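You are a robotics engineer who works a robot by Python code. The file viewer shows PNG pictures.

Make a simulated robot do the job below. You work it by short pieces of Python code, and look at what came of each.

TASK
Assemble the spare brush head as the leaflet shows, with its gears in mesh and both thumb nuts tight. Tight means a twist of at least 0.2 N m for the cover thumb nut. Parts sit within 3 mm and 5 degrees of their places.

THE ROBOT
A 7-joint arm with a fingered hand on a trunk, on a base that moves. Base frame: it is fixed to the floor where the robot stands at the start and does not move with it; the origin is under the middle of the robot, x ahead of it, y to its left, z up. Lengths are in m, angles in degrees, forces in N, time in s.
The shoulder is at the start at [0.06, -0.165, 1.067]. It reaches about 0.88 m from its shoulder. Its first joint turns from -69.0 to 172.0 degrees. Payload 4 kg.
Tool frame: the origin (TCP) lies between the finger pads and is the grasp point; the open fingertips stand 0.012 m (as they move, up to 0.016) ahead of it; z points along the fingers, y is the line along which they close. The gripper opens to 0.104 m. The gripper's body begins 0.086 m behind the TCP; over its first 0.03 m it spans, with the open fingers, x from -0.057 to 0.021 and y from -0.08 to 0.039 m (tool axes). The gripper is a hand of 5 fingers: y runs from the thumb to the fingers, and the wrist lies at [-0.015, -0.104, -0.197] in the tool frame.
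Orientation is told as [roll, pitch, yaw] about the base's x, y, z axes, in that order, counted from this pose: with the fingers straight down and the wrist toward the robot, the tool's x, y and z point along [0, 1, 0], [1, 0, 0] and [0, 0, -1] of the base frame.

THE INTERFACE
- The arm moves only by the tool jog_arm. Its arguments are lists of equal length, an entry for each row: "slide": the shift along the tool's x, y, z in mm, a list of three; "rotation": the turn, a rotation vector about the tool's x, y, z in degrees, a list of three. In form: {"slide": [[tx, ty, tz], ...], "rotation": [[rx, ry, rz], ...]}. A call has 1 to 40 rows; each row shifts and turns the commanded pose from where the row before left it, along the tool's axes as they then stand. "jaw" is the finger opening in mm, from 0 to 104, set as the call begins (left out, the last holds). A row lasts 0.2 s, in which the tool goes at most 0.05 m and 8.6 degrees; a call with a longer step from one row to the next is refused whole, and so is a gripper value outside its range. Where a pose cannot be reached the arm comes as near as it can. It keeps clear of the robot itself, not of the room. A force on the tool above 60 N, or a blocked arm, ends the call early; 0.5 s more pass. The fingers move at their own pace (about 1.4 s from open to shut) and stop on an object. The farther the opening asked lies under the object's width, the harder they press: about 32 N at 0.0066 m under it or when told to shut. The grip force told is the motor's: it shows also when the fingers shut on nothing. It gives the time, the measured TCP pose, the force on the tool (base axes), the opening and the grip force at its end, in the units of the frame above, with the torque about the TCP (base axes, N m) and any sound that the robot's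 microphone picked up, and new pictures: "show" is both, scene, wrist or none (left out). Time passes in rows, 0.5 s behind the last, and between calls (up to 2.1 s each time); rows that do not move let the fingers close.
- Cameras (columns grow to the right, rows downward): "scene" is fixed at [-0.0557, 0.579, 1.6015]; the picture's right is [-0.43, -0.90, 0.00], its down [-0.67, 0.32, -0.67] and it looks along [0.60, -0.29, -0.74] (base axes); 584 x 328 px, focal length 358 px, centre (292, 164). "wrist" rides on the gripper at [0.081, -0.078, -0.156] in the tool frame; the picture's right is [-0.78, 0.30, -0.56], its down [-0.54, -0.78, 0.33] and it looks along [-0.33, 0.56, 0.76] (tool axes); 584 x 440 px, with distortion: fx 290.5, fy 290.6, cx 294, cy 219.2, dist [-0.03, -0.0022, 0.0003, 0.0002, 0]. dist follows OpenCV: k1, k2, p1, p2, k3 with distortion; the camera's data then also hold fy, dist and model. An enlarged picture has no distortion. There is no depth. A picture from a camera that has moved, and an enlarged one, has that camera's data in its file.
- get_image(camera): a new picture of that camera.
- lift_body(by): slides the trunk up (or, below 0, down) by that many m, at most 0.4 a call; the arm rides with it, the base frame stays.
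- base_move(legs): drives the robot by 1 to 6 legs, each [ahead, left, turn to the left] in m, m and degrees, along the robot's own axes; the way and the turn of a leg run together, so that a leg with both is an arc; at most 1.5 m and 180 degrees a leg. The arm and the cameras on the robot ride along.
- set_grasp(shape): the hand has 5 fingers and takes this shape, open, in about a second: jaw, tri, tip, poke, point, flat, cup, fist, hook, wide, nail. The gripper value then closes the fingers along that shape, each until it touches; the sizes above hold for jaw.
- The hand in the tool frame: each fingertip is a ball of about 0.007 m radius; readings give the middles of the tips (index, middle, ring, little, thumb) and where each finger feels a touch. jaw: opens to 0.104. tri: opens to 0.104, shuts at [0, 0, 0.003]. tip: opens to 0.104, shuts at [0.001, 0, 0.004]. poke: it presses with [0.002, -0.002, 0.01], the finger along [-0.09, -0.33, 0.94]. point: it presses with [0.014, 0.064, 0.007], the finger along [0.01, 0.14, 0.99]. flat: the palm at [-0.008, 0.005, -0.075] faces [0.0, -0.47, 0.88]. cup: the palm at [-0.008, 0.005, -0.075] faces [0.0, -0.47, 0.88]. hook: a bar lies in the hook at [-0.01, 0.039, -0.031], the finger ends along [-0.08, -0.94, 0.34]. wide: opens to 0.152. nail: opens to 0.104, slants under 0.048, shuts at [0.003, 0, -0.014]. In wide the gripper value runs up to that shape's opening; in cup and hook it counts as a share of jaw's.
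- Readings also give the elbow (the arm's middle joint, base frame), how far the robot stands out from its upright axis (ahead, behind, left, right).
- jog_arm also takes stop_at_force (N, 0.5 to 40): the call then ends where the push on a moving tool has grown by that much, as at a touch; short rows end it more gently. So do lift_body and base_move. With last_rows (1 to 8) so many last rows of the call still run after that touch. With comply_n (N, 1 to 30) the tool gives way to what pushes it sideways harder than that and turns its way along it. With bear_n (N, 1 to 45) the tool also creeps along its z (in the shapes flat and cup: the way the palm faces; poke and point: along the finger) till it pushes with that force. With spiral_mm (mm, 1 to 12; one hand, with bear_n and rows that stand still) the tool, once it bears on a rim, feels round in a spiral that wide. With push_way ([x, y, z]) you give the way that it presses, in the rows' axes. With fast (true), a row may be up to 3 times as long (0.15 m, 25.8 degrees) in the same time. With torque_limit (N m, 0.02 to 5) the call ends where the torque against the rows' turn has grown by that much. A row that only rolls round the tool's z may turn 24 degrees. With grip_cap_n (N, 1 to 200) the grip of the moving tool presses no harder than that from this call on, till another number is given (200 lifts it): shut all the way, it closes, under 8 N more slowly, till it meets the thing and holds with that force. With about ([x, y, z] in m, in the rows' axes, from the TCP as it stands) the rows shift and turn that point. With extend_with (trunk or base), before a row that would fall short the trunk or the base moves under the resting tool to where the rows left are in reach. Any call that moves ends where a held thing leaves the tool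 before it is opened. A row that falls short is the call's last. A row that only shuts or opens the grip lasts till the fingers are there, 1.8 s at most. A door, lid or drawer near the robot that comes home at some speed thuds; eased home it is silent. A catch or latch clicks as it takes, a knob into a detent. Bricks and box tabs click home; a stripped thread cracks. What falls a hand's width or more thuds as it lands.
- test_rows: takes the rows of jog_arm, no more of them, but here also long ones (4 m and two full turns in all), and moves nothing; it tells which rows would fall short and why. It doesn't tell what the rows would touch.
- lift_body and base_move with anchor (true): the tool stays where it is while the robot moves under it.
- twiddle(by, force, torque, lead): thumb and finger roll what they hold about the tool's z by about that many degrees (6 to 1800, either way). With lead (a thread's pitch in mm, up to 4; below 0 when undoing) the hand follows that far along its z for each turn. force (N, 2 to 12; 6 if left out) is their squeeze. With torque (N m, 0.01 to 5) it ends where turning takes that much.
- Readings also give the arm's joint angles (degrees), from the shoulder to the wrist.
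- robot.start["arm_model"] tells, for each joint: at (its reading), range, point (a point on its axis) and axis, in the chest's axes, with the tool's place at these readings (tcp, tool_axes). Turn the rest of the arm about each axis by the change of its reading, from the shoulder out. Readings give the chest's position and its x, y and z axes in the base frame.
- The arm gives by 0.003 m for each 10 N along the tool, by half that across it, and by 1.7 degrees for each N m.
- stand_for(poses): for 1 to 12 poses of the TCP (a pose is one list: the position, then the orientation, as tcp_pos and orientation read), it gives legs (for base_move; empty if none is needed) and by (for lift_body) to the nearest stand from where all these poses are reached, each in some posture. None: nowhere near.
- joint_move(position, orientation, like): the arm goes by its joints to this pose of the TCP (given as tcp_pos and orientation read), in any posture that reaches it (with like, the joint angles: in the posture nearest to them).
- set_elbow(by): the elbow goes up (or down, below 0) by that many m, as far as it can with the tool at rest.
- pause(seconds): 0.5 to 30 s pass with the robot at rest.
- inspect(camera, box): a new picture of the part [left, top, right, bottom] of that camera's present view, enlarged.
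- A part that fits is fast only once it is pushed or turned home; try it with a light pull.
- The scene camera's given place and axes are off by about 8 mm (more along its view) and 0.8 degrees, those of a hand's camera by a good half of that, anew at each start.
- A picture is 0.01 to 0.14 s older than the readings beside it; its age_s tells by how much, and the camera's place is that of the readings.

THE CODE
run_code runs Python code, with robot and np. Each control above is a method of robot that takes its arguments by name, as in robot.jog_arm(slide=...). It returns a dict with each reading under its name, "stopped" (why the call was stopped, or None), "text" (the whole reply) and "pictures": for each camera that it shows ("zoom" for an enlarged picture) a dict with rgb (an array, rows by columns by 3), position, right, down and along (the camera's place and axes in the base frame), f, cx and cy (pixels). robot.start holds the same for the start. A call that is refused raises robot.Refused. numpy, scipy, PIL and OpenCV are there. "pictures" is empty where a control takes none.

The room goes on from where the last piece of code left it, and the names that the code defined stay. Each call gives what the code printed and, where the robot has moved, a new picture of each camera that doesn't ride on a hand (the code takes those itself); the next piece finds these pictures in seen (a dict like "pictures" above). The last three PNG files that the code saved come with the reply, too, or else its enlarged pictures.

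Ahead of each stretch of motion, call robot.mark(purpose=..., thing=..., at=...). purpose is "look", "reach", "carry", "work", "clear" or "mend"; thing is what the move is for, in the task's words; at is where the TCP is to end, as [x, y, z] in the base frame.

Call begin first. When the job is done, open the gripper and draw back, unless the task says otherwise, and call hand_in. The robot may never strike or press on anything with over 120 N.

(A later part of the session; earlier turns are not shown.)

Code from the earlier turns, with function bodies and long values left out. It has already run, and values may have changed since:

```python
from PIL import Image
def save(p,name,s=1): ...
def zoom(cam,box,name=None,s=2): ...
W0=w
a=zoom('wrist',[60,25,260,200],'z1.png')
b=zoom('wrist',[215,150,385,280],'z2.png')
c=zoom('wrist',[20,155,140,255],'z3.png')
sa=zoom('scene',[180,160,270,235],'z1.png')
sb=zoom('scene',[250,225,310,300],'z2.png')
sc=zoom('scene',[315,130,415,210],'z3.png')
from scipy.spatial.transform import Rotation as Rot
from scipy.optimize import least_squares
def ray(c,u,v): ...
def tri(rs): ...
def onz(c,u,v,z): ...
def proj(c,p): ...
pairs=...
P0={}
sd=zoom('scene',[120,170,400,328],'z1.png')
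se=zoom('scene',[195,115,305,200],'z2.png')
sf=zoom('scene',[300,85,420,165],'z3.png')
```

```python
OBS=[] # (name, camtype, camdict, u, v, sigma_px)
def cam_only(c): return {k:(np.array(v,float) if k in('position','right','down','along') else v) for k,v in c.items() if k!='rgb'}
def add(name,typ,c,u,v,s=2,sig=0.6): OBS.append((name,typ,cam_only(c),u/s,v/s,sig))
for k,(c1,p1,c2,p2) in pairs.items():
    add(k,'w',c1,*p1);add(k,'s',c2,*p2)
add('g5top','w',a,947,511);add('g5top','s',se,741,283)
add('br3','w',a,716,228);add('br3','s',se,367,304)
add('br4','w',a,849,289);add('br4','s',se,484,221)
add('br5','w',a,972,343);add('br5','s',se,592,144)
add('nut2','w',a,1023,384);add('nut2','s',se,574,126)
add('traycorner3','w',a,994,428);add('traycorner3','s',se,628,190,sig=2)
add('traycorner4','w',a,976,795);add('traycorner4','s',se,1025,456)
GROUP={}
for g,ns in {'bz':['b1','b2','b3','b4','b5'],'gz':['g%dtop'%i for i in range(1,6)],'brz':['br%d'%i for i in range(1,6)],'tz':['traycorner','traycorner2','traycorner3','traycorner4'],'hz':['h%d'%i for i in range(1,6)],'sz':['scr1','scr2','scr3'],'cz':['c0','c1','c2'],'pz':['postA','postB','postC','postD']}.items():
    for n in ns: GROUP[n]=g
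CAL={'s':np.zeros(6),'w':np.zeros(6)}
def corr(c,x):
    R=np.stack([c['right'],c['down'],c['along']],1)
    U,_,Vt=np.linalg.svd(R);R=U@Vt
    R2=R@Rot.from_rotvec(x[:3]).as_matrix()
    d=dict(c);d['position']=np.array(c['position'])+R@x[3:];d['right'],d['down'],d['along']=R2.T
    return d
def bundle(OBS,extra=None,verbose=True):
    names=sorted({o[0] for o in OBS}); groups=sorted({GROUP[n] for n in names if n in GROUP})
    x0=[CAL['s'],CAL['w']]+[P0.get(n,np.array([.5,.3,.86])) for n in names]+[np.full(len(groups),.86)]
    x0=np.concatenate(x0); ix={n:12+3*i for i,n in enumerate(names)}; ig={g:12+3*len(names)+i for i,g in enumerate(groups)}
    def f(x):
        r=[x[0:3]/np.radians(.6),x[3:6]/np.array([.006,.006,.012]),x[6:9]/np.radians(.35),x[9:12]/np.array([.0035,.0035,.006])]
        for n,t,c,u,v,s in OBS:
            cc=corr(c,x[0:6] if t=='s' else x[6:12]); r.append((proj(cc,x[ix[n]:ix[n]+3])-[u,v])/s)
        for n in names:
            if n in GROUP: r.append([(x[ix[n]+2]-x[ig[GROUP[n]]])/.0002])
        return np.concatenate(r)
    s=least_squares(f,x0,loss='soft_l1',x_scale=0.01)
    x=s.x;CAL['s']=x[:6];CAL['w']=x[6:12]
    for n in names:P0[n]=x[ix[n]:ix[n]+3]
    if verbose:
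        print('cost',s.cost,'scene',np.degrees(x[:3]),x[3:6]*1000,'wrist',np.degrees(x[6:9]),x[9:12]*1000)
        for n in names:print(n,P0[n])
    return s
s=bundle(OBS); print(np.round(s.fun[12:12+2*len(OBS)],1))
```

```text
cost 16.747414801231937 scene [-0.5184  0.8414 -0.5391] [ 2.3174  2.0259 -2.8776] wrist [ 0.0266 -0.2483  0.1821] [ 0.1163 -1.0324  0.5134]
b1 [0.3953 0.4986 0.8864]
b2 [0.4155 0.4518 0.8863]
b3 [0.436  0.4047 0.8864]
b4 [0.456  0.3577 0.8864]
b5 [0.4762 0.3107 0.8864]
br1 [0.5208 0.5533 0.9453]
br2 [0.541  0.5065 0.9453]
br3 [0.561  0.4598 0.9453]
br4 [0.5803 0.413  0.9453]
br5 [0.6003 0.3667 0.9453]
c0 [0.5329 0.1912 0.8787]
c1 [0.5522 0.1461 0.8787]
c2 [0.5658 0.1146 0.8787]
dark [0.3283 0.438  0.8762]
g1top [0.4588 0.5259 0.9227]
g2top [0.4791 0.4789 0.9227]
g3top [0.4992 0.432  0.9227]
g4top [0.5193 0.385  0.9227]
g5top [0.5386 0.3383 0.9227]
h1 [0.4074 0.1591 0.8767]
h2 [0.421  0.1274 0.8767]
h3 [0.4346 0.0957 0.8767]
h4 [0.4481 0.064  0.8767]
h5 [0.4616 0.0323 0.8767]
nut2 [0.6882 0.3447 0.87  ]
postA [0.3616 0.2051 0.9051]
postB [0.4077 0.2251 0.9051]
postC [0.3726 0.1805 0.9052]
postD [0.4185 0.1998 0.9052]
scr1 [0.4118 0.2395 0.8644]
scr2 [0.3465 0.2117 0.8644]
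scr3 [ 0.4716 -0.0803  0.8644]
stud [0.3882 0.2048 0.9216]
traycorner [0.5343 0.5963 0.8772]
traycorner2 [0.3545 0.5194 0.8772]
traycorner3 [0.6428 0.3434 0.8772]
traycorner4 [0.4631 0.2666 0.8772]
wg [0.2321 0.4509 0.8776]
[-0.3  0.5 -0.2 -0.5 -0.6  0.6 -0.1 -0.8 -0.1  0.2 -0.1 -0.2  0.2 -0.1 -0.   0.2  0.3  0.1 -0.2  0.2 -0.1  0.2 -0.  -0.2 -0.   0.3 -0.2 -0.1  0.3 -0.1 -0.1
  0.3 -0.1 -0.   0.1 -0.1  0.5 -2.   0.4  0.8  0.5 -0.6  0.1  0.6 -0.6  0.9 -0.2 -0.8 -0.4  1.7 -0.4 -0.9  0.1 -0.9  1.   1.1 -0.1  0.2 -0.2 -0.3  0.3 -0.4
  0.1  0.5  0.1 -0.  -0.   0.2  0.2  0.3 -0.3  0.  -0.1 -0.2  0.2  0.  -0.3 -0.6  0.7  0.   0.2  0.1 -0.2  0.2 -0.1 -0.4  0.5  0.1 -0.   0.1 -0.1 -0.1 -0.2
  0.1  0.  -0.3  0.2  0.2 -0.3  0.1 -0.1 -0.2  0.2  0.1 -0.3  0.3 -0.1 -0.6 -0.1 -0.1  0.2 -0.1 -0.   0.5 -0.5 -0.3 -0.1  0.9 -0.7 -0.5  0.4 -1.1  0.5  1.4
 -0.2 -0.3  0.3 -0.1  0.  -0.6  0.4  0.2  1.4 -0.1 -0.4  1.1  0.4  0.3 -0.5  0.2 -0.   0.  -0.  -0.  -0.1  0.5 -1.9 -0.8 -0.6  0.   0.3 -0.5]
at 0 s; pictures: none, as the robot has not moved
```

```python
S0=cam_only(robot.start['pictures']['scene'])
def C(c): # corrected camera
    t='s' if np.linalg.norm(np.array(c['position'])-S0['position'])<1e-3 else 'w'
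    return corr(cam_only(c),CAL[t])
YAW=23.2
def Rz(d): return Rot.from_euler('z',d,degrees=True).as_matrix()
def tob(p): return Rz(-YAW)@np.array(p)
def fromb(p): return Rz(YAW)@np.array(p)
zt=0.858
for n,(c_,u,v,z) in {'corner_fl':(sd,637,638,zt),'corner_bl':(sd,84,116,zt),'front':(sd,1160,42,zt),'wall':(se,600,30,zt),'leaf_l':(se,945,250,zt),'nut1':(se,274,340,.87),'leaf_top':(sf,66,510,zt),'bin1':(sf,850,215,zt),'bin2':(sf,1140,350,zt),'c7':(sf,678,146,.8787),'c6':(sf,609,206,.8787),'c0':(sf,253,516,.8787)}.items():
    p=onz(C(c_),u/2,v/2,z);print(n,p,tob(p))
for n in P0: print(n,tob(P0[n]))
for u,v in [(375,85),(410,100),(437,125),(400,85)]: print(tob(onz(C(S0),u,v,zt)))
R0=np.array([[0,1,0],[1,0,0],[0,0,-1.]]).T
def Rof(o): return Rot.from_euler('xyz',o,degrees=True).as_matrix()@R0
def ori(R): return Rot.from_matrix(R@R0.T).as_euler('xyz',degrees=True)
poses=[list(P0[n]+[0,0,dz])+[0,0,YAW] for n,dz in [('b1',0),('br1',0),('br1',.05),('wg',0),('nut2',0),('h5',0),('h1',.12)]]+[[.49,-.04,.92,0,0,YAW]]
print(robot.stand_for(poses=[[float(v) for v in p] for p in poses]))
```

```text
corner_fl [0.1613 0.4996 0.858 ] [0.345  0.3956 0.858 ]
corner_bl [0.5869 0.6812 0.858 ] [0.8078 0.3949 0.858 ]
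front [0.3535 0.0448 0.858 ] [ 0.3426 -0.0981  0.858 ]
wall [0.7486 0.3109 0.858 ] [ 0.8106 -0.0091  0.858 ]
leaf_l [0.579  0.2393 0.858 ] [ 0.6264 -0.0081  0.858 ]
nut1 [0.6294 0.4819 0.87  ] [0.7684 0.195  0.87  ]
leaf_top [0.5796 0.2388 0.858 ] [ 0.6268 -0.0088  0.858 ]
bin1 [ 0.5945 -0.1123  0.858 ] [ 0.5022 -0.3374  0.858 ]
bin2 [ 0.4846 -0.1649  0.858 ] [ 0.3805 -0.3424  0.858 ]
c7 [ 0.6386 -0.0566  0.8787] [ 0.5646 -0.3036  0.8787]
c6 [ 0.6194 -0.0119  0.8787] [ 0.5646 -0.255   0.8787]
c0 [0.5322 0.1912 0.8787] [ 0.5645 -0.0339  0.8787]
b1 [0.5598 0.3026 0.8864]
b2 [0.5599 0.2515 0.8863]
b3 [0.5602 0.2002 0.8864]
b4 [0.56   0.1491 0.8864]
b5 [0.5601 0.098  0.8864]
g1top [0.6289 0.3026 0.9227]
g2top [0.629  0.2514 0.9227]
g3top [0.6291 0.2004 0.9227]
g4top [0.6289 0.1493 0.9227]
br1 [0.6966 0.3034 0.9453]
br2 [0.6968 0.2524 0.9453]
traycorner [0.726  0.3376 0.8772]
traycorner2 [0.5305 0.3377 0.8772]
wg [0.391  0.323  0.8776]
dark [0.4743 0.2732 0.8762]
h1 [ 0.4371 -0.0142  0.8767]
h2 [ 0.4371 -0.0488  0.8767]
h3 [ 0.4371 -0.0833  0.8767]
h4 [ 0.437  -0.1177  0.8767]
h5 [ 0.437  -0.1521  0.8767]
scr1 [0.4728 0.0579 0.8644]
scr2 [0.4019 0.0581 0.8644]
scr3 [ 0.4018 -0.2595  0.8644]
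c0 [ 0.5651 -0.0342  0.8787]
c1 [ 0.5652 -0.0832  0.8787]
c2 [ 0.5652 -0.1176  0.8787]
postA [0.4132 0.046  0.9051]
postB [0.4635 0.0463 0.9051]
postC [0.4135 0.0191 0.9052]
postD [0.4633 0.0188 0.9052]
stud [0.4375 0.0353 0.9216]
br3 [0.6968 0.2017 0.9453]
br4 [0.6961 0.151  0.9453]
br5 [0.6962 0.1005 0.9453]
g5top [0.6283 0.0988 0.9227]
nut2 [0.7683 0.0458 0.87  ]
traycorner3 [0.7261 0.0624 0.8772]
traycorner4 [0.5307 0.0626 0.8772]
[ 0.6198 -0.4196  0.858 ]
[ 0.4881 -0.4274  0.858 ]
[ 0.3648 -0.373   0.858 ]
[ 0.5549 -0.4787  0.858 ]
{'stopped': None, 'text': 'legs: [[0.0, 0.3, 0.0], [0.0, 0.0, 15.0]]\nby: 0.0', 'legs': [[0.0, 0.3, 0.0], [0.0, 0.0, 15.0]], 'by': 0.0, 'pictures': {}}
at 0 s; pictures: scene
```

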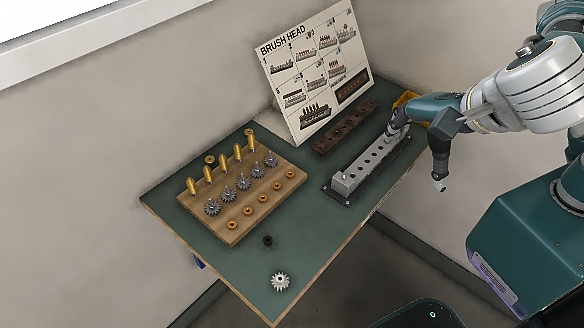

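```python
AM=robot.start['arm_model']
ax=np.array(AM['axis']);ax/=np.linalg.norm(ax,axis=1)[:,None];pt=np.array(AM['point']);q0=np.array(AM['at']);rng=np.array(AM['range'])
def fk(q):
    R=np.eye(3);t=np.zeros(3);pts=[];axs=[]
    for i in range(7):
        pts.append(R@pt[i]+t);axs.append(R@ax[i])
        Ri=Rot.from_rotvec(ax[i]*np.radians(q[i]-q0[i])).as_matrix()
        t=R@(pt[i]-Ri@pt[i])+t;R=R@Ri
    return R@np.array(AM['tcp'])+t,R@np.array(AM['tool_axes']).T,np.array(pts),np.array(axs)
def ik(p,R,qi,wm=0.0):
    q=np.array(qi,float);mid=rng.mean(1);hw=(rng[:,1]-rng[:,0])/2
    for it in range(80):
        pp,RR,pts,axs=fk(q)
        e=np.r_[p-pp,0.3*Rot.from_matrix(R@RR.T).as_rotvec()]
        J=np.r_[np.cross(axs,pp-pts).T,0.3*axs.T]
        Jp=J.T@np.linalg.inv(J@J.T+1e-4*np.eye(6))
        g=-((q-mid)/hw)**3*wm*(it<65)
        dq=np.degrees(Jp@e+(np.eye(7)-Jp@J)@g)
        dq*=min(1,15/max(np.abs(dq).max(),1e-9));q=np.clip(q+dq,rng[:,0],rng[:,1])
    return q,np.linalg.norm(e),pts
key={'h1':(.437,-.014,.89),'st2':(.437,-.236,.93),'h1up':(.437,-.014,1.0),'b1':(.56,.303,.885),'br1':(.697,.303,.98),'nut1':(.768,.195,.865),'wg':(.391,.323,.87),'cover':(.565,-.17,.875)}
for st in [(0.05,.25,0,0),(0.05,.25,0,.15),(0.05,.25,0,.3),(0.08,.3,0,.2),(0.03,.2,10,.2)]:
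    print(st)
    for k,p in key.items():
        Rb=Rz(st[2]);pc=Rb.T@(np.array(p)-[st[0],st[1],1.067+st[3]])
        q,e,pts=ik(pc,Rb.T@R0,q0,0.4)
        print('  ',k,np.round(q),round(e,4),'elbow',np.round(Rb@pts[3]+[st[0],st[1],1.067+st[3]],2))
```

```text
(0.05, 0.25, 0, 0)
   h1 [ 41.  96. -38. 142.  65. -65.  56.] 0.0 elbow [ 0.1  -0.25  1.1 ]
   st2 [ 68. 111. -65. 111.  98. -55.   2.] 0.0 elbow [ 0.01 -0.24  1.11]
   h1up [ 74.  87. -43. 136.  84. -88.  48.] 0.0 elbow [ 0.14 -0.25  1.07]
   b1 [ 92.  23. -89. 112.  55. -90.  89.] 0.0 elbow [ 0.43 -0.03  1.08]
   br1 [ 97.  15. -81.  79.  61. -85.  62.] 0.0 elbow [0.44 0.01 1.11]
   nut1 [ 78.  22. -69.  70.  48. -74.  45.] 0.0 elbow [ 0.43 -0.03  1.01]
   wg [ 105.   11. -100.  136.   65.  -95.  125.] 0.0 elbow [0.44 0.04 1.15]
   cover [ 47.  86. -43. 103.  77. -59.  19.] 0.0 elbow [ 0.15 -0.25  1.05]
(0.05, 0.25, 0, 0.15)
   h1 [ 19.  88. -48. 136.  30. -53.  69.] 0.0 elbow [ 0.13 -0.25  1.19]
   st2 [ 38. 109. -68. 110.  91. -21.   6.] 0.0 elbow [ 0.06 -0.24  1.29]
   h1up [ 35.  96. -42. 142.  56. -60.  60.] 0.0 elbow [ 0.11 -0.25  1.24]
   b1 [ 56.  21. -76. 107.  24. -91.  76.] 0.0 elbow [ 0.38 -0.02  1.04]
   br1 [ 76.  16. -77.  82.  42. -80.  64.] 0.0 elbow [0.43 0.01 1.14]
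   nut1 [ 60.  18. -61.  63.  32. -63.  43.] 0.0 elbow [ 0.4  -0.    1.06]
   wg [  12.    7.  -60.  129.  -19. -109.   52.] 0.0 elbow [0.19 0.06 0.89]
   cover [ 28.  79. -45.  97.  64. -40.  23.] 0.0 elbow [ 0.16 -0.25  1.16]
(0.05, 0.25, 0, 0.3)
   h1 [  3.  69. -48. 118.   8. -45.  70.] 0.0 elbow [ 0.13 -0.23  1.23]
   st2 [  9.  93. -57.  97.  47.  -6.  44.] 0.0 elbow [ 0.12 -0.26  1.37]
   h1up [ 14.  83. -49. 133.  23. -51.  71.] 0.0 elbow [ 0.13 -0.25  1.32]
   b1 [ 26.  12. -57.  91.  -3. -75.  59.] 0.0 elbow [0.27 0.03 1.07]
   br1 [ 54.  10. -66.  72.  21. -71.  58.] 0.0 elbow [0.39 0.04 1.18]
   nut1 [ 51.   6. -56.  36.  23. -42.  37.] 0.0 elbow [0.38 0.07 1.16]
   wg [ -3.   9. -54. 110. -27. -79.  55.] 0.0 elbow [0.1  0.05 1.03]
   cover [ 21.  64. -48.  80.  55. -27.  20.] 0.0 elbow [ 0.18 -0.22  1.22]
(0.08, 0.3, 0, 0.2)
   h1 [ 14.  95. -58. 131.  14. -38.  81.] 0.0 elbow [ 0.15 -0.21  1.28]
   st2 [ 53. 106. -89. 100. 109. -18. -20.] 0.0 elbow [ 0.08 -0.2   1.31]
   h1up [ 32. 108. -58. 140.  43. -39.  64.] 0.0 elbow [ 0.1  -0.19  1.35]
   b1 [ 36.  26. -63. 113.  11. -89.  65.] 0.0 elbow [ 0.33 -0.    1.02]
   br1 [ 67.  24. -73.  92.  36. -80.  64.] 0.0 elbow [0.43 0.01 1.15]
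   nut1 [ 51.  24. -57.  70.  29. -60.  41.] 0.0 elbow [0.39 0.01 1.08]
   wg [-10.  10. -48. 133. -28. -92.  41.] 0.0 elbow [0.09 0.09 0.93]
   cover [ 19.  82. -46.  90.  72. -28.  13.] 0.0 elbow [ 0.17 -0.2   1.21]
(0.03, 0.2, 10, 0.2)
   h1 [ 10.  86. -51. 135.  15. -56.  85.] 0.0 elbow [ 0.19 -0.28  1.23]
   st2 [ 32. 112. -79. 114.  41. -10.  61.] 0.0 elbow [ 0.12 -0.28  1.36]
   h1up [ 27.  98. -49. 144.  38. -59.  78.] 0.0062 elbow [ 0.17 -0.29  1.3 ]
   b1 [ 43.  21. -64. 100.  12. -90.  71.] 0.0 elbow [ 0.36 -0.01  1.03]
   br1 [ 68.  19. -71.  77.  34. -80.  65.] 0.0 elbow [0.43 0.01 1.15]
   nut1 [ 55.  20. -56.  57.  26. -59.  46.] 0.0 elbow [ 0.4  -0.    1.09]
   wg [  1.   0. -48. 119. -30. -97.  48.] 0.0 elbow [0.13 0.06 0.93]
   cover [ 18.  86. -48.  99.  50. -30.  47.] 0.0 elbow [ 0.2  -0.28  1.23]
at 0 s; pictures: none, as the robot has not moved
```

```python
LAST={'r':robot.start}
LOG=[]
def rec(r,pr=True):
    if r.get('tcp_pos') is not None: LAST['r']=r; LOG.append({k:v for k,v in r.items() if k!='pictures'})
    if pr: st(r)
    return r
def pose(r=None):
    r=r or LAST['r']; return tob(r['tcp_pos']),Rz(-YAW)@Rof(r['orientation'])
def st(r=None):
    r=r or LAST['r'];p,R=pose(r)
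    print('t%.1f'%r['clock'],'p',np.round(p*1000,1),'o',np.round(ori(R),1),'F',np.round(tob(r['wrist_force']),1),'T',np.round(tob(r['torque']),2),'w',r['gripper_width'],'ff',r['finger_force'],'stop:',r['stopped'],{k:v for k,v in r.items() if k not in robot.start and k!='pictures'})
def mark(purpose,thing,pb): robot.mark(purpose=purpose,thing=thing,at=[float(round(v,4)) for v in fromb(pb)])
def camrel(c,r=None):
    r=r or LAST['r'];R=Rof(r['orientation'])
    return R.T@(np.array(c['position'])-r['tcp_pos']),R.T@np.array(c['along']),R.T@np.array(c['right'])
print(camrel(W0))
mark('reach','bushing',[.56,.098,.886])
r=rec(robot.base_move(legs=[[-0.010,0.282,23.2]]));print(r['text'])
w=robot.get_image(camera='wrist')['pictures']['wrist'];save(w,'w.png',2);print(camrel(w))
```

```text
(array([ 0.0801, -0.0777, -0.1536]), array([-0.3304,  0.5574,  0.7617]), array([-0.7758,  0.2992, -0.5555]))
t2.5 p [ 238.3  527.8 1207.3] o [-0.   0.1  0.5] F [ 0.2  0.2 -0.5] T [0.02 0.03 0.  ] w 0.1036 ff 0.0 stop: None {'the upper arm leant on something, up to 9 N': ''}
clock: 2.5
tcp_pos: [0.0111, 0.579, 1.2073]
orientation: [0.0, 0.1, 23.7]
wrist_force: [0.1, 0.3, -0.5]
torque: [0.01, 0.04, 0.0]
gripper_width: 0.1036
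finger_force: 0.0
shape: jaw
fingertips: [[0.0059, 0.0584, 0.0024], [-0.011, 0.0588, 0.0046], [-0.0282, 0.0593, 0.0001], [-0.0432, 0.0571, -0.019], [0.0001, -0.0594, 0.0021]]
joint angles: [147.3, -16.4, -61.8, 83.2, 108.3, -113.1, 108.3]
elbow: [0.1651, 0.3203, 1.3411]
the upper arm leant on something, up to 9 N
trunk travel left (down, up): [-0.562, 0.348]
robot x, y, heading: [-0.0639, 0.2755, 23.9]
stands out: [0.307, 0.24, 0.279, 0.24]
chest position: [-0.0673, 0.2761, 1.0675]
chest axes: [[0.9158, 0.4016, -0.001], [-0.4016, 0.9158, -0.0005], [0.0007, 0.0009, 1.0]]
(array([ 0.081 , -0.0791, -0.1531]), array([-0.3351,  0.5556,  0.7609]), array([-0.7752,  0.2965, -0.5579]))
at 3 s; pictures: scene, w.png
```

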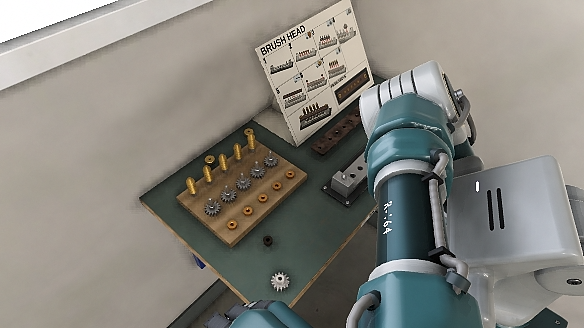

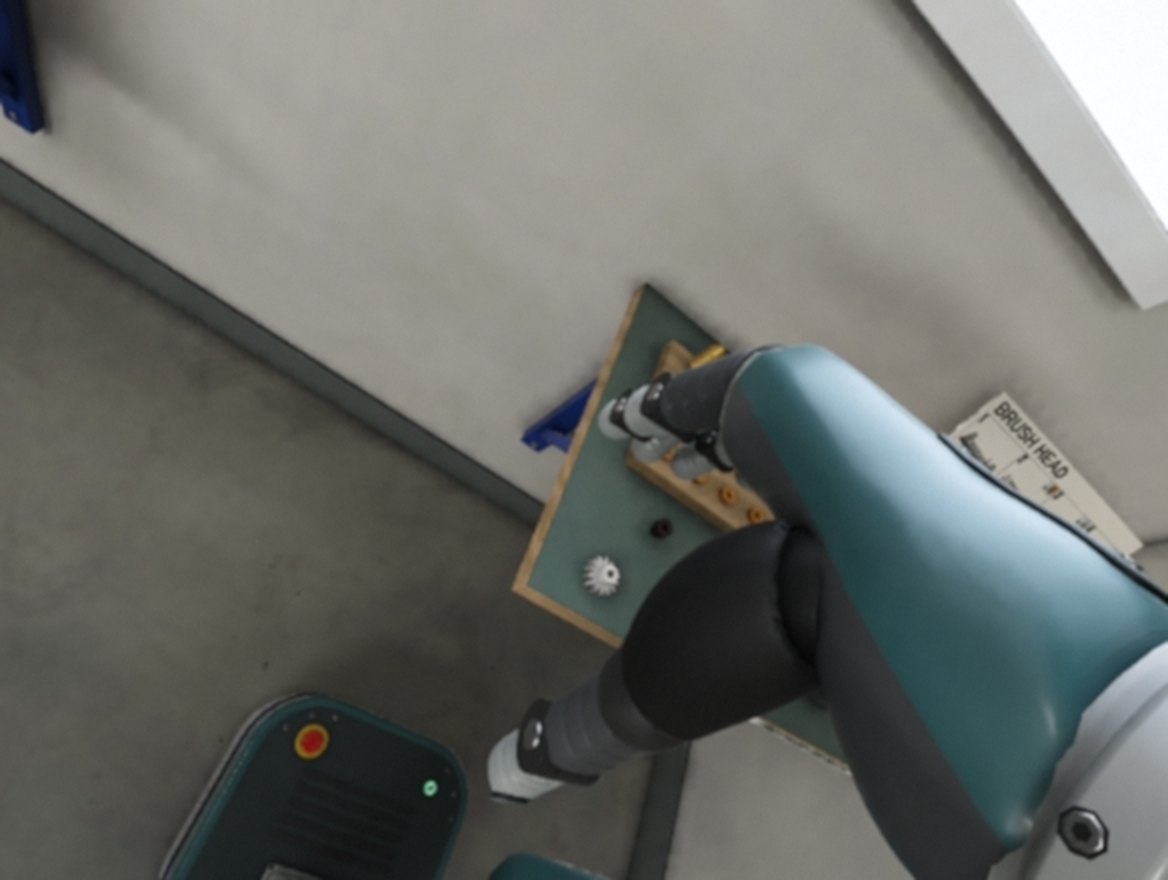

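```python
from scipy.interpolate import CubicSpline, PchipInterpolator
from scipy.spatial.transform import Slerp
CMD={'p':pose()[0].copy(),'R':pose()[1].copy()}
def sync():
    CMD['p'],CMD['R']=[v.copy() for v in pose()]
def rows_from(ps,Rs,p=None,R=None):
    p=CMD['p'] if p is None else p;R=CMD['R'] if R is None else R;sl=[];ro=[]
    for p2,R2 in zip(ps,Rs):
        sl.append([float(v) for v in 1000*R.T@(p2-p)]);ro.append([float(v) for v in Rot.from_matrix(R.T@R2).as_rotvec(degrees=True)]);p,R=p2,R2
    return sl,ro
def plan(wps,o=None,step=0.035,rad=0.03,rstep=7,slow_end=None,ofrac=1.0):
    # polyline with rounded corners, eased at both ends; orientation turned on the way
    P=[CMD['p']]+[np.array(w,float) for w in wps];pts=[P[0]]
    for i in range(1,len(P)-1):
        a,b,c=P[i-1],P[i],P[i+1];la=np.linalg.norm(b-a);lc=np.linalg.norm(c-b)
        ra=min(rad,la*(0.6 if i==1 else .5));rc=min(rad,lc*(0.6 if i==len(P)-2 else .5))
        s_=b+(a-b)*ra/max(la,1e-9);e_=b+(c-b)*rc/max(lc,1e-9)
        for t in np.linspace(0,1,12): pts.append((1-t)**2*s_+2*t*(1-t)*b+t*t*e_)
    pts.append(P[-1]);pts=np.array(pts)
    d=np.r_[0,np.cumsum(np.linalg.norm(np.diff(pts,axis=0),axis=1)+1e-9)];L=d[-1]
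    R1=CMD['R'];R2=R1 if o is None else (Rof(o) if np.ndim(o)==1 else o)
    rv=Rot.from_matrix(R1.T@R2).as_rotvec();ang=np.degrees(np.linalg.norm(rv))
    n=int(max(np.ceil(1.4*L/step),np.ceil(1.4*ang/rstep/ofrac),2 if L>0.003 else 1,np.ceil(np.sqrt(L/0.004))))
    t=np.linspace(0,1,n+1)[1:];u=0.25*t+0.75*(3*t*t-2*t**3)
    ps=np.stack([np.interp(u*L,d,pts[:,k]) for k in range(3)],1)
    Rs=[R1@Rot.from_rotvec(rv*min(1,x/ofrac)).as_matrix() for x in u]
    return ps,Rs
def go(wps,o=None,test=False,pr=True,step=0.035,rad=0.03,ofrac=1.0,still=0,**kw):
    ps,Rs=plan(wps,o,step,rad,ofrac=ofrac);sl,ro=rows_from(ps,Rs)
    sl+=[[0,0,0]]*still;ro+=[[0,0,0]]*still
    if test: return robot.test_rows(slide=sl,rotation=ro)['text']
    r=rec(robot.jog_arm(slide=sl,rotation=ro,**kw),pr)
    if r['stopped']: sync()
    else: CMD['p'],CMD['R']=ps[-1].copy(),Rs[-1].copy()
    return r
print(go([[.42,.30,1.14],[.50,.14,1.03]],[0,0,0],test=True,rad=.1))
```

```text
every row is in reach
fingertips at the last pose, as now bent (base frame): [[0.454, 0.354, 1.026], [0.461, 0.338, 1.025], [0.468, 0.323, 1.029], [0.472, 0.308, 1.048], [0.349, 0.302, 1.027]]
at 3 s; pictures: scene
```

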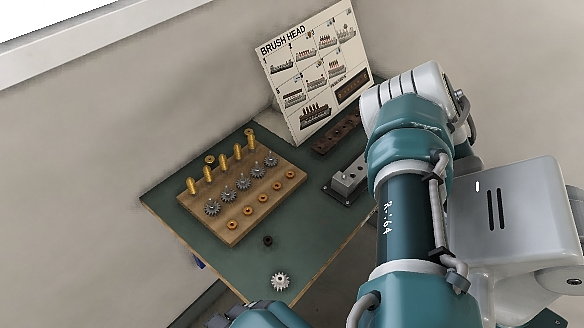

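```python
r=go([[.46,.23,1.08]],[0,0,0],step=.045);print(r['joint angles'],r['elbow'])
r=rec(robot.lift_body(by=0.22,anchor=True));print(r['joint angles'],r['elbow'])
r=rec(robot.set_grasp(shape='tip'));print(r['text'])
w=robot.get_image(camera='wrist')['pictures']['wrist'];save(w,'w.png',2);print(camrel(w))
```

```text
t6.3 p [ 458.5  230.8 1079. ] o [-0.1 -0.1  0.2] F [ 0.8 -0.1  0. ] T [0.01 0.03 0.01] w 0.1035 ff 0.0 stop: None {"joints allow a turn about the tool's z of": [130.0, -220.0]}
[130.2, 42.5, -89.6, 125.6, 93.3, -91.1, 83.4] [0.3254, 0.0346, 1.238]
t10.2 p [ 459.4  229.1 1078.1] o [-0.1 -0.1  0.2] F [ 0.1 -0.4 -0.1] T [-0.01  0.    0.  ] w 0.1035 ff 0.1 stop: None {}
[107.7, 41.2, -110.0, 140.0, 55.2, -81.8, 104.4] [0.3731, 0.0605, 1.3607]
t11.1 p [ 459.3  229.5 1079.2] o [-0.1 -0.1  0.2] F [-0.1  0.4  0.5] T [ 0.01 -0.    0.01] w 0.0978 ff 0.0 stop: None {}
clock: 11.1
tcp_pos: [0.3317, 0.3919, 1.0792]
orientation: [-0.1, -0.1, 23.4]
wrist_force: [-0.2, 0.3, 0.5]
torque: [0.01, 0.0, 0.01]
gripper_width: 0.0978
finger_force: 0.0
shape: tip
fingertips: [[0.0, 0.0574, 0.0024], [-0.009, -0.0028, -0.0461], [-0.0244, -0.0067, -0.0496], [-0.0371, -0.009, -0.0564], [0.0001, -0.0594, 0.0021]]
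joint angles: [107.8, 41.2, -110.0, 140.0, 55.3, -81.9, 104.4]
elbow: [0.3753, 0.0574, 1.3613]
trunk travel left (down, up): [-0.782, 0.128]
robot x, y, heading: [-0.0641, 0.2759, 23.9]
stands out: [0.479, 0.24, 0.24, 0.45]
chest position: [-0.0628, 0.275, 1.2851]
chest axes: [[0.9158, 0.4016, -0.0022], [-0.4016, 0.9158, 0.0022], [0.0029, -0.0012, 1.0]]
(array([ 0.082 , -0.0779, -0.1544]), array([-0.3339,  0.5543,  0.7624]), array([-0.7774,  0.2953, -0.5553]))
at 11 s; pictures: scene, w.png
```

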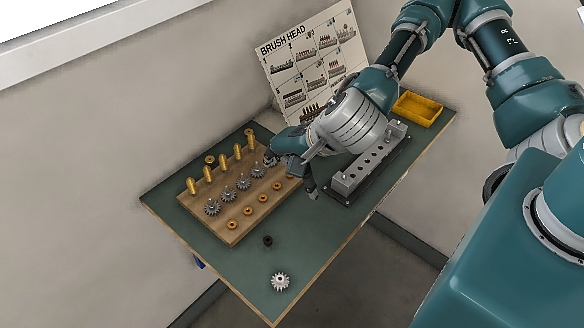

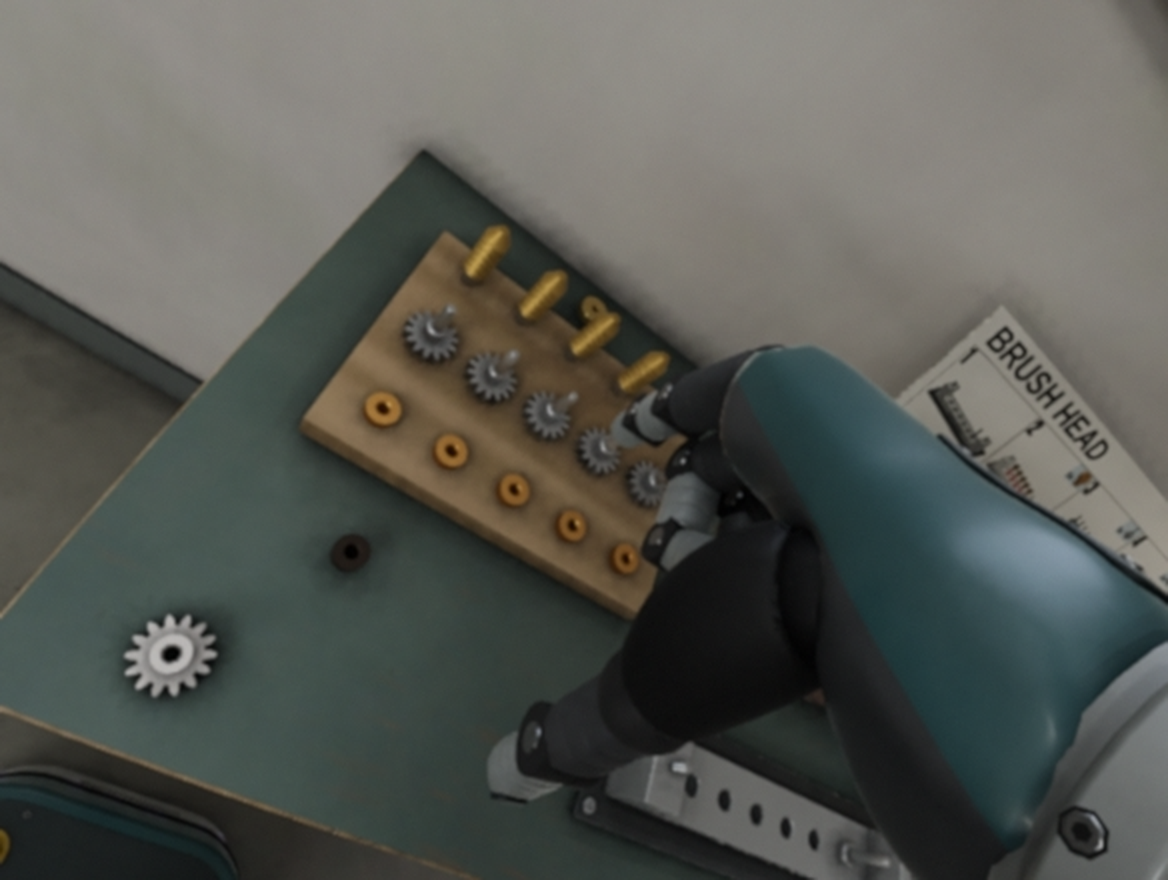

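```python
from scipy.ndimage import map_coordinates, gaussian_filter
from PIL import ImageDraw
def bench(c):
    d=dict(c)
    for k in('position','right','down','along'): d[k]=tob(c[k])
    d['typ']='s' if np.linalg.norm(np.array(c['position'])-S0['position'])<1e-3 else 'w'
    d['view']='s' if d['typ']=='s' else tuple(np.round(c['position'],4))
    return d
OB=[(n,bench(c_),u,v,s_*1.5) for n,t,c_,u,v,s_ in OBS]
PB={n:tob(p) for n,p in P0.items()}
VC={}
def CC(c):
    d=corr(c,CAL[c['typ']])
    if c['view'] in VC: d=corr(d,VC[c['view']])
    return d
CUR={}
def refresh():
    CUR['wrist']=bench(robot.get_image(camera='wrist')['pictures']['wrist']);CUR['scene']=bench(S0)
def look(cam,p,zf=6):
    c=CC(CUR[cam]);u,v=proj(c,p)
    Wd,H=(584,440) if cam=='wrist' else (584,328)
    if cam=='wrist':
        x=(u-c['cx'])/c['f'];y=(v-c['cy'])/c['f'];r2=x*x+y*y;k=1-0.03*r2-0.0022*r2*r2
        u=c['cx']+c['f']*x*k;v=c['cy']+c['f']*y*k
    hw,hh=Wd/zf/2,H/zf/2;u=np.clip(u,hw,Wd-hw);v=np.clip(v,hh,H-hh)
    return bench(robot.inspect(camera=cam,box=[float(u-hw),float(v-hh),float(u+hw),float(v+hh)])['pictures']['zoom'])
def samp(z,P,cc=None):
    uv=proj(cc or CC(z),P);im=z['rgb'].astype(np.float32)
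    return np.stack([map_coordinates(im[...,k],[uv[...,1]-.5,uv[...,0]-.5],order=1,cval=0) for k in range(3)],-1)
def rect(z,p,half=.02,n=300,circles=(),gain=1.0):
    # top-down view: up = +X (to the wall), left = +Y
    g=(np.arange(n)+.5)/n*2*half-half
    P=np.stack([p[0]-g[:,None]+0*g[None],p[1]-g[None]+0*g[:,None],np.full((n,n),p[2])],-1)
    im=Image.fromarray(np.clip(samp(z,P)*gain,0,255).astype(np.uint8));d=ImageDraw.Draw(im)
    for cp,r in circles:
        u=(p[1]-cp[1]+half)/2/half*n;v=(p[0]-cp[0]+half)/2/half*n;rr=r/2/half*n
        for a_ in range(0,360,10): d.point((u+rr*np.cos(np.radians(a_))-.5,v+rr*np.sin(np.radians(a_))-.5),fill=(255,0,0))
        d.point((u-.5,v-.5),fill=(0,255,0))
    return im
def mont(ims,name,cols=4):
    w_=max(i.width for i in ims);h_=max(i.height for i in ims);rows=-(-len(ims)//cols)
    M=Image.new('RGB',(w_*min(cols,len(ims)),h_*rows))
    for k,i in enumerate(ims):M.paste(i,((k%cols)*w_,(k//cols)*h_))
    M.save(name)
refresh()
V2={}
for n in ['b1','b2','b3','b4','b5','wg','dark','h1','h2','h3','h4','h5','scr1','g1top','g2top','g3top','br1','br2','br3','br4','traycorner','traycorner2']: V2[n]=look('wrist',PB[n])
SV={}
for n in ['b1','b2','b3','b4','wg','dark','h1','h2','h3','h4','h5','scr2','scr3']: SV[n]=look('scene',PB[n])
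mont([rect(V2[n],PB[n]) for n in ['b1','b3','b5','wg','dark','h1','h5','scr1']]+[rect(SV[n],PB[n]) for n in ['b1','b3','h1','h5']],'m.png')
z=look('scene',[.437,-.2,.9],4);save(z,'z1.png',2);SH=z
z=look('scene',[.46,.23,1.09],3);save(z,'z2.png',2)
```

```text
at 22 s; pictures: m.png, z1.png, z2.png
```

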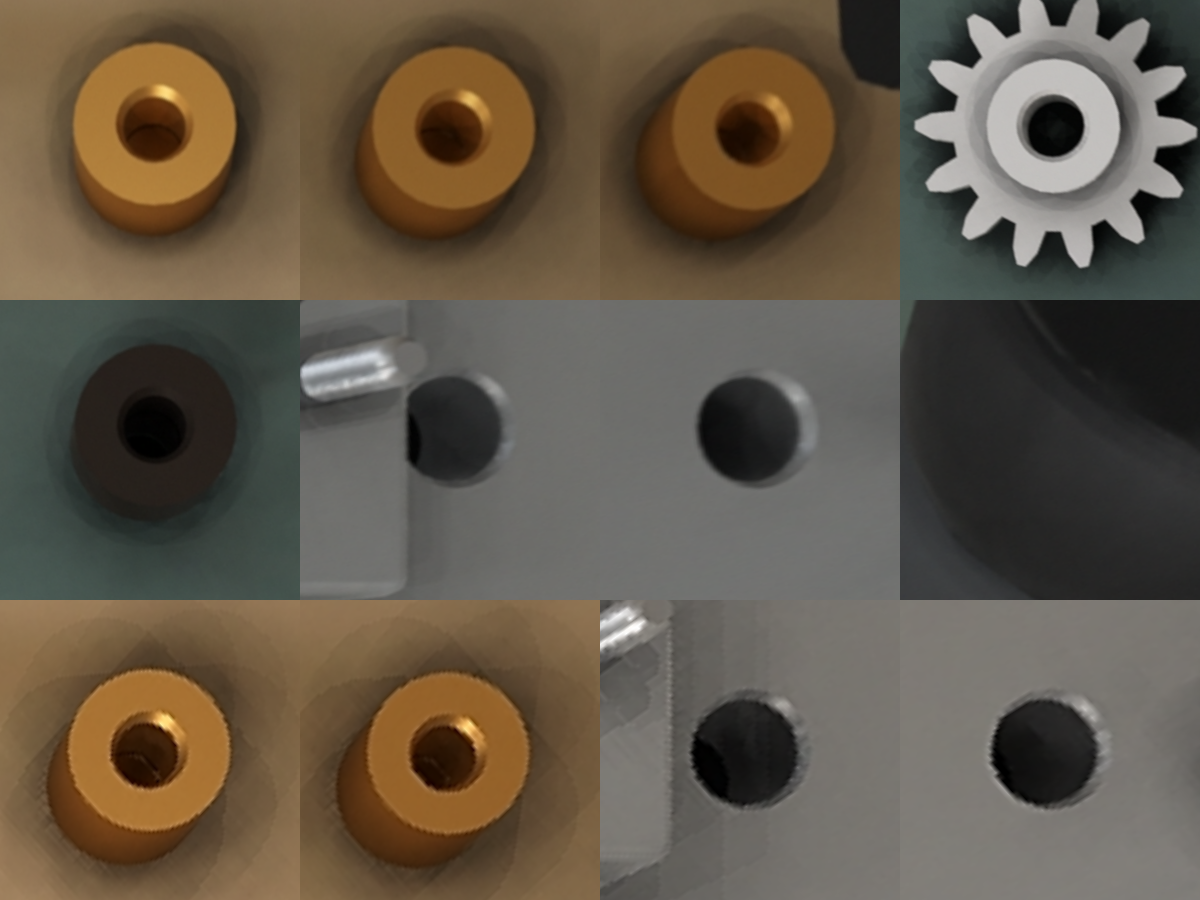

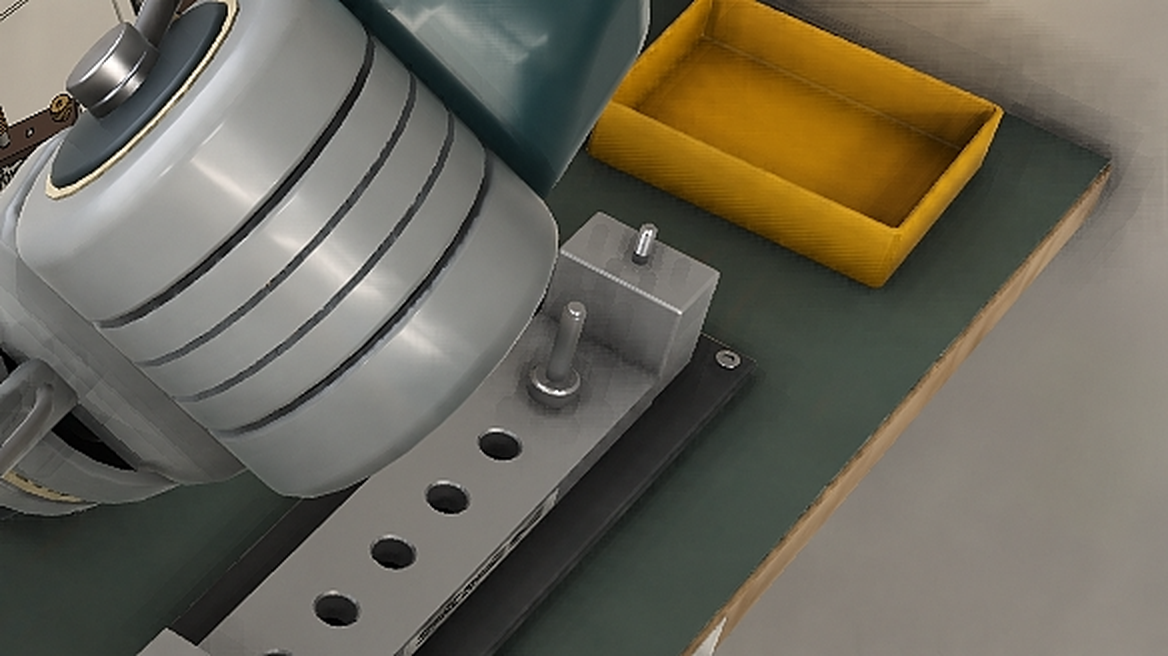

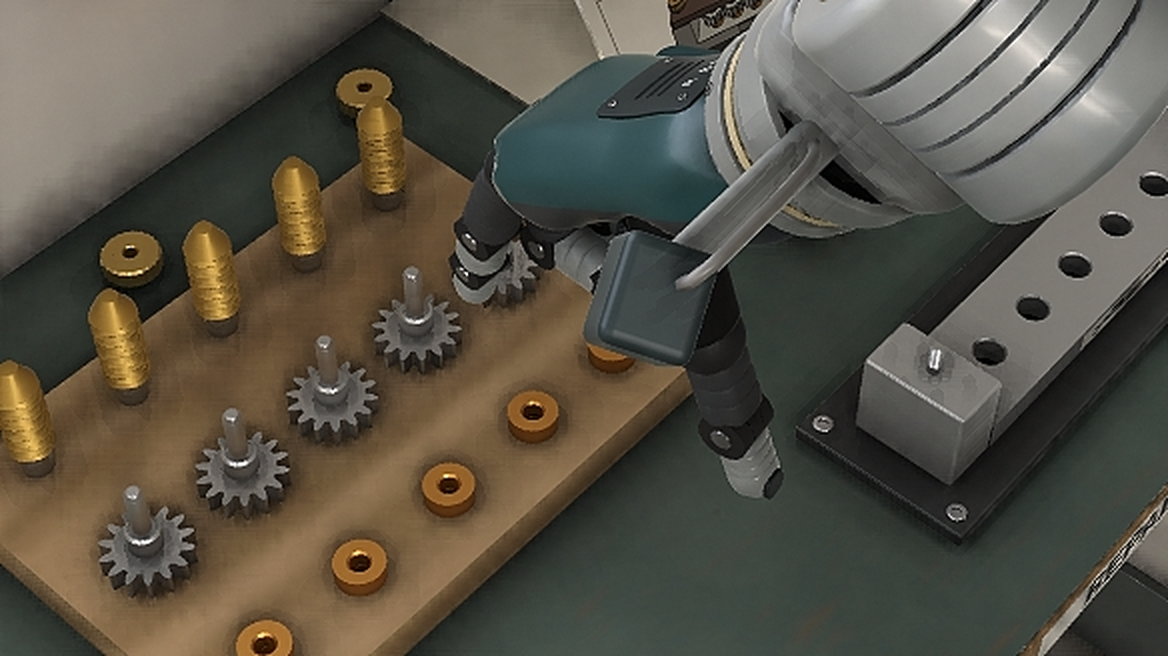

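```python
from scipy.optimize import minimize
def fitc(z,p,r,sr=.004,dr=.0005,angs=None,pw=.5):
    res=0.0001;half=r+sr+.002;n=int(2*half/res);g=(np.arange(n)-(n-1)/2)*res
    P=np.stack([p[0]+g[:,None]+0*g[None],p[1]+g[None]+0*g[:,None],np.full((n,n),p[2])],-1)
    I=np.log(samp(z,P)+12);gx=gaussian_filter(I,(1.5,1.5,0),order=(1,0,0));gy=gaussian_filter(I,(1.5,1.5,0),order=(0,1,0))
    A=np.radians(np.arange(0,360,4) if angs is None else angs);ca,sa_=np.cos(A),np.sin(A)
    def sc(X):
        X=np.atleast_2d(X);u=(X[:,0:1]+X[:,2:3]*ca)/res+(n-1)/2;v=(X[:,1:2]+X[:,2:3]*sa_)/res+(n-1)/2
        s2=0;t2=0
        for k in range(3):
            a1=map_coordinates(gx[...,k],[u,v],order=1);a2=map_coordinates(gy[...,k],[u,v],order=1)
            s2=s2+(a1*ca+a2*sa_)**2;t2=t2+(-a1*sa_+a2*ca)**2
        return (np.maximum(np.sqrt(s2)-1.5*np.sqrt(t2),0)**pw).mean(1)
    gg=np.arange(-sr,sr+1e-9,.00025);G=np.array([(a_,b_,rr) for a_ in gg for b_ in gg for rr in ([r] if dr==0 else [r-dr/2,r,r+dr/2])])
    x=G[np.argmax(sc(G))]
    o=minimize(lambda x:-sc(x/1000)[0]+(max(0,abs(x[2]/1000-r)-dr)*1e3)**2*10,x*1000,method='Nelder-Mead',options={'initial_simplex':x*1000+np.r_[np.zeros((1,3)),np.eye(3)*.15],'xatol':.005,'fatol':1e-6})
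    x=o.x/1000
    return np.array([p[0]+x[0],p[1]+x[1],p[2]]),x[2],-o.fun
def addc(name,z,q,sig_mm=.12):
    c=CC(z);u,v=proj(c,q);d=(np.array(q)-c['position'])@c['along']
    OB.append((name,{k:v_ for k,v_ in z.items() if k!='rgb'},u,v,max(sig_mm*1e-3*c['f']/d,.3)))
RAD={'b':.0109,'h':.0079,'w':.0089,'d':.0109}
ims=[];FIT=[]
for D,ns in((V2,['b1','b2','b3','b4','b5','wg','dark','h2','h3','h4','h5']),(SV,['b1','b2','b3','b4','wg','dark','h1','h2','h3','h4','h5']),({n:bench(a) for n in ['b1','b2','b3','b4','b5']},['b1','b2','b3','b4','b5']),({n:bench(b) for n in ['h1','h2','h3','h4','h5']},['h1','h2','h3','h4','h5']),({'wg':bench(c),'dark':bench(c)},['wg','dark'])):
    for n in ns:
        q,r_,s_=fitc(D[n],PB[n],RAD[n[0]],dr=.0003);FIT.append((n,D[n],q));print(n,np.round((q-PB[n])*1000,2),round(r_*1000,2),round(s_,3))
        ims.append(rect(D[n],q,.014,190,[(q,r_)],1.3))
mont(ims,'m.png',7)
```

```text
b1 [ 3.45 -0.65  0.  ] 10.85 0.402
b2 [ 3.39 -0.75  0.  ] 10.84 0.386
b3 [ 2.95 -0.52  0.  ] 10.84 0.359
b4 [ 2.95 -0.57  0.  ] 10.83 0.328
b5 [ 2.81 -0.46  0.  ] 10.83 0.303
wg [ 3.21 -0.49  0.  ] 8.9 0.439
dark [ 3.34 -0.77  0.  ] 10.75 0.243
h2 [ 2.83 -1.07  0.  ] 7.86 0.28
h3 [ 2.96 -1.08  0.  ] 7.93 0.276
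h4 [ 2.79 -1.12  0.  ] 7.91 0.267
h5 [ 2.93 -1.17  0.  ] 7.9 0.282
b1 [-0.03  0.07  0.  ] 10.78 0.416
b2 [-0.15  0.02  0.  ] 10.78 0.391
b3 [-0.44  0.23  0.  ] 10.8 0.367
b4 [-0.36  0.22  0.  ] 10.79 0.358
wg [ 0.12 -0.03  0.  ] 8.83 0.321
dark [ 0.05 -0.28  0.  ] 10.76 0.289
h1 [ 0.24 -0.27  0.  ] 7.92 0.27
h2 [ 0.1  -0.26  0.  ] 7.95 0.305
h3 [ 0.   -0.22  0.  ] 7.93 0.295
h4 [ 0.17 -0.32  0.  ] 7.9 0.305
h5 [ 0.05 -0.35  0.  ] 7.92 0.309
b1 [-0.03 -0.29  0.  ] 10.99 0.249
b2 [-0.17 -0.52  0.  ] 11.0 0.244
b3 [-0.56 -0.32  0.  ] 11.01 0.232
b4 [-0.52 -0.34  0.  ] 10.97 0.201
b5 [-0.7 -0.4  0. ] 10.86 0.176
h1 [ 0.45 -0.96  0.  ] 7.6 0.234
h2 [ 0.46 -1.07  0.  ] 7.6 0.233
h3 [ 0.37 -0.94  0.  ] 7.6 0.23
h4 [ 0.49 -0.93  0.  ] 7.6 0.216
h5 [ 0.27 -1.17  0.  ] 7.6 0.215
wg [-0.16 -0.26  0.  ] 8.91 0.276
dark [-0.   -0.42  0.  ] 10.74 0.263
at 22 s; pictures: m.png
```

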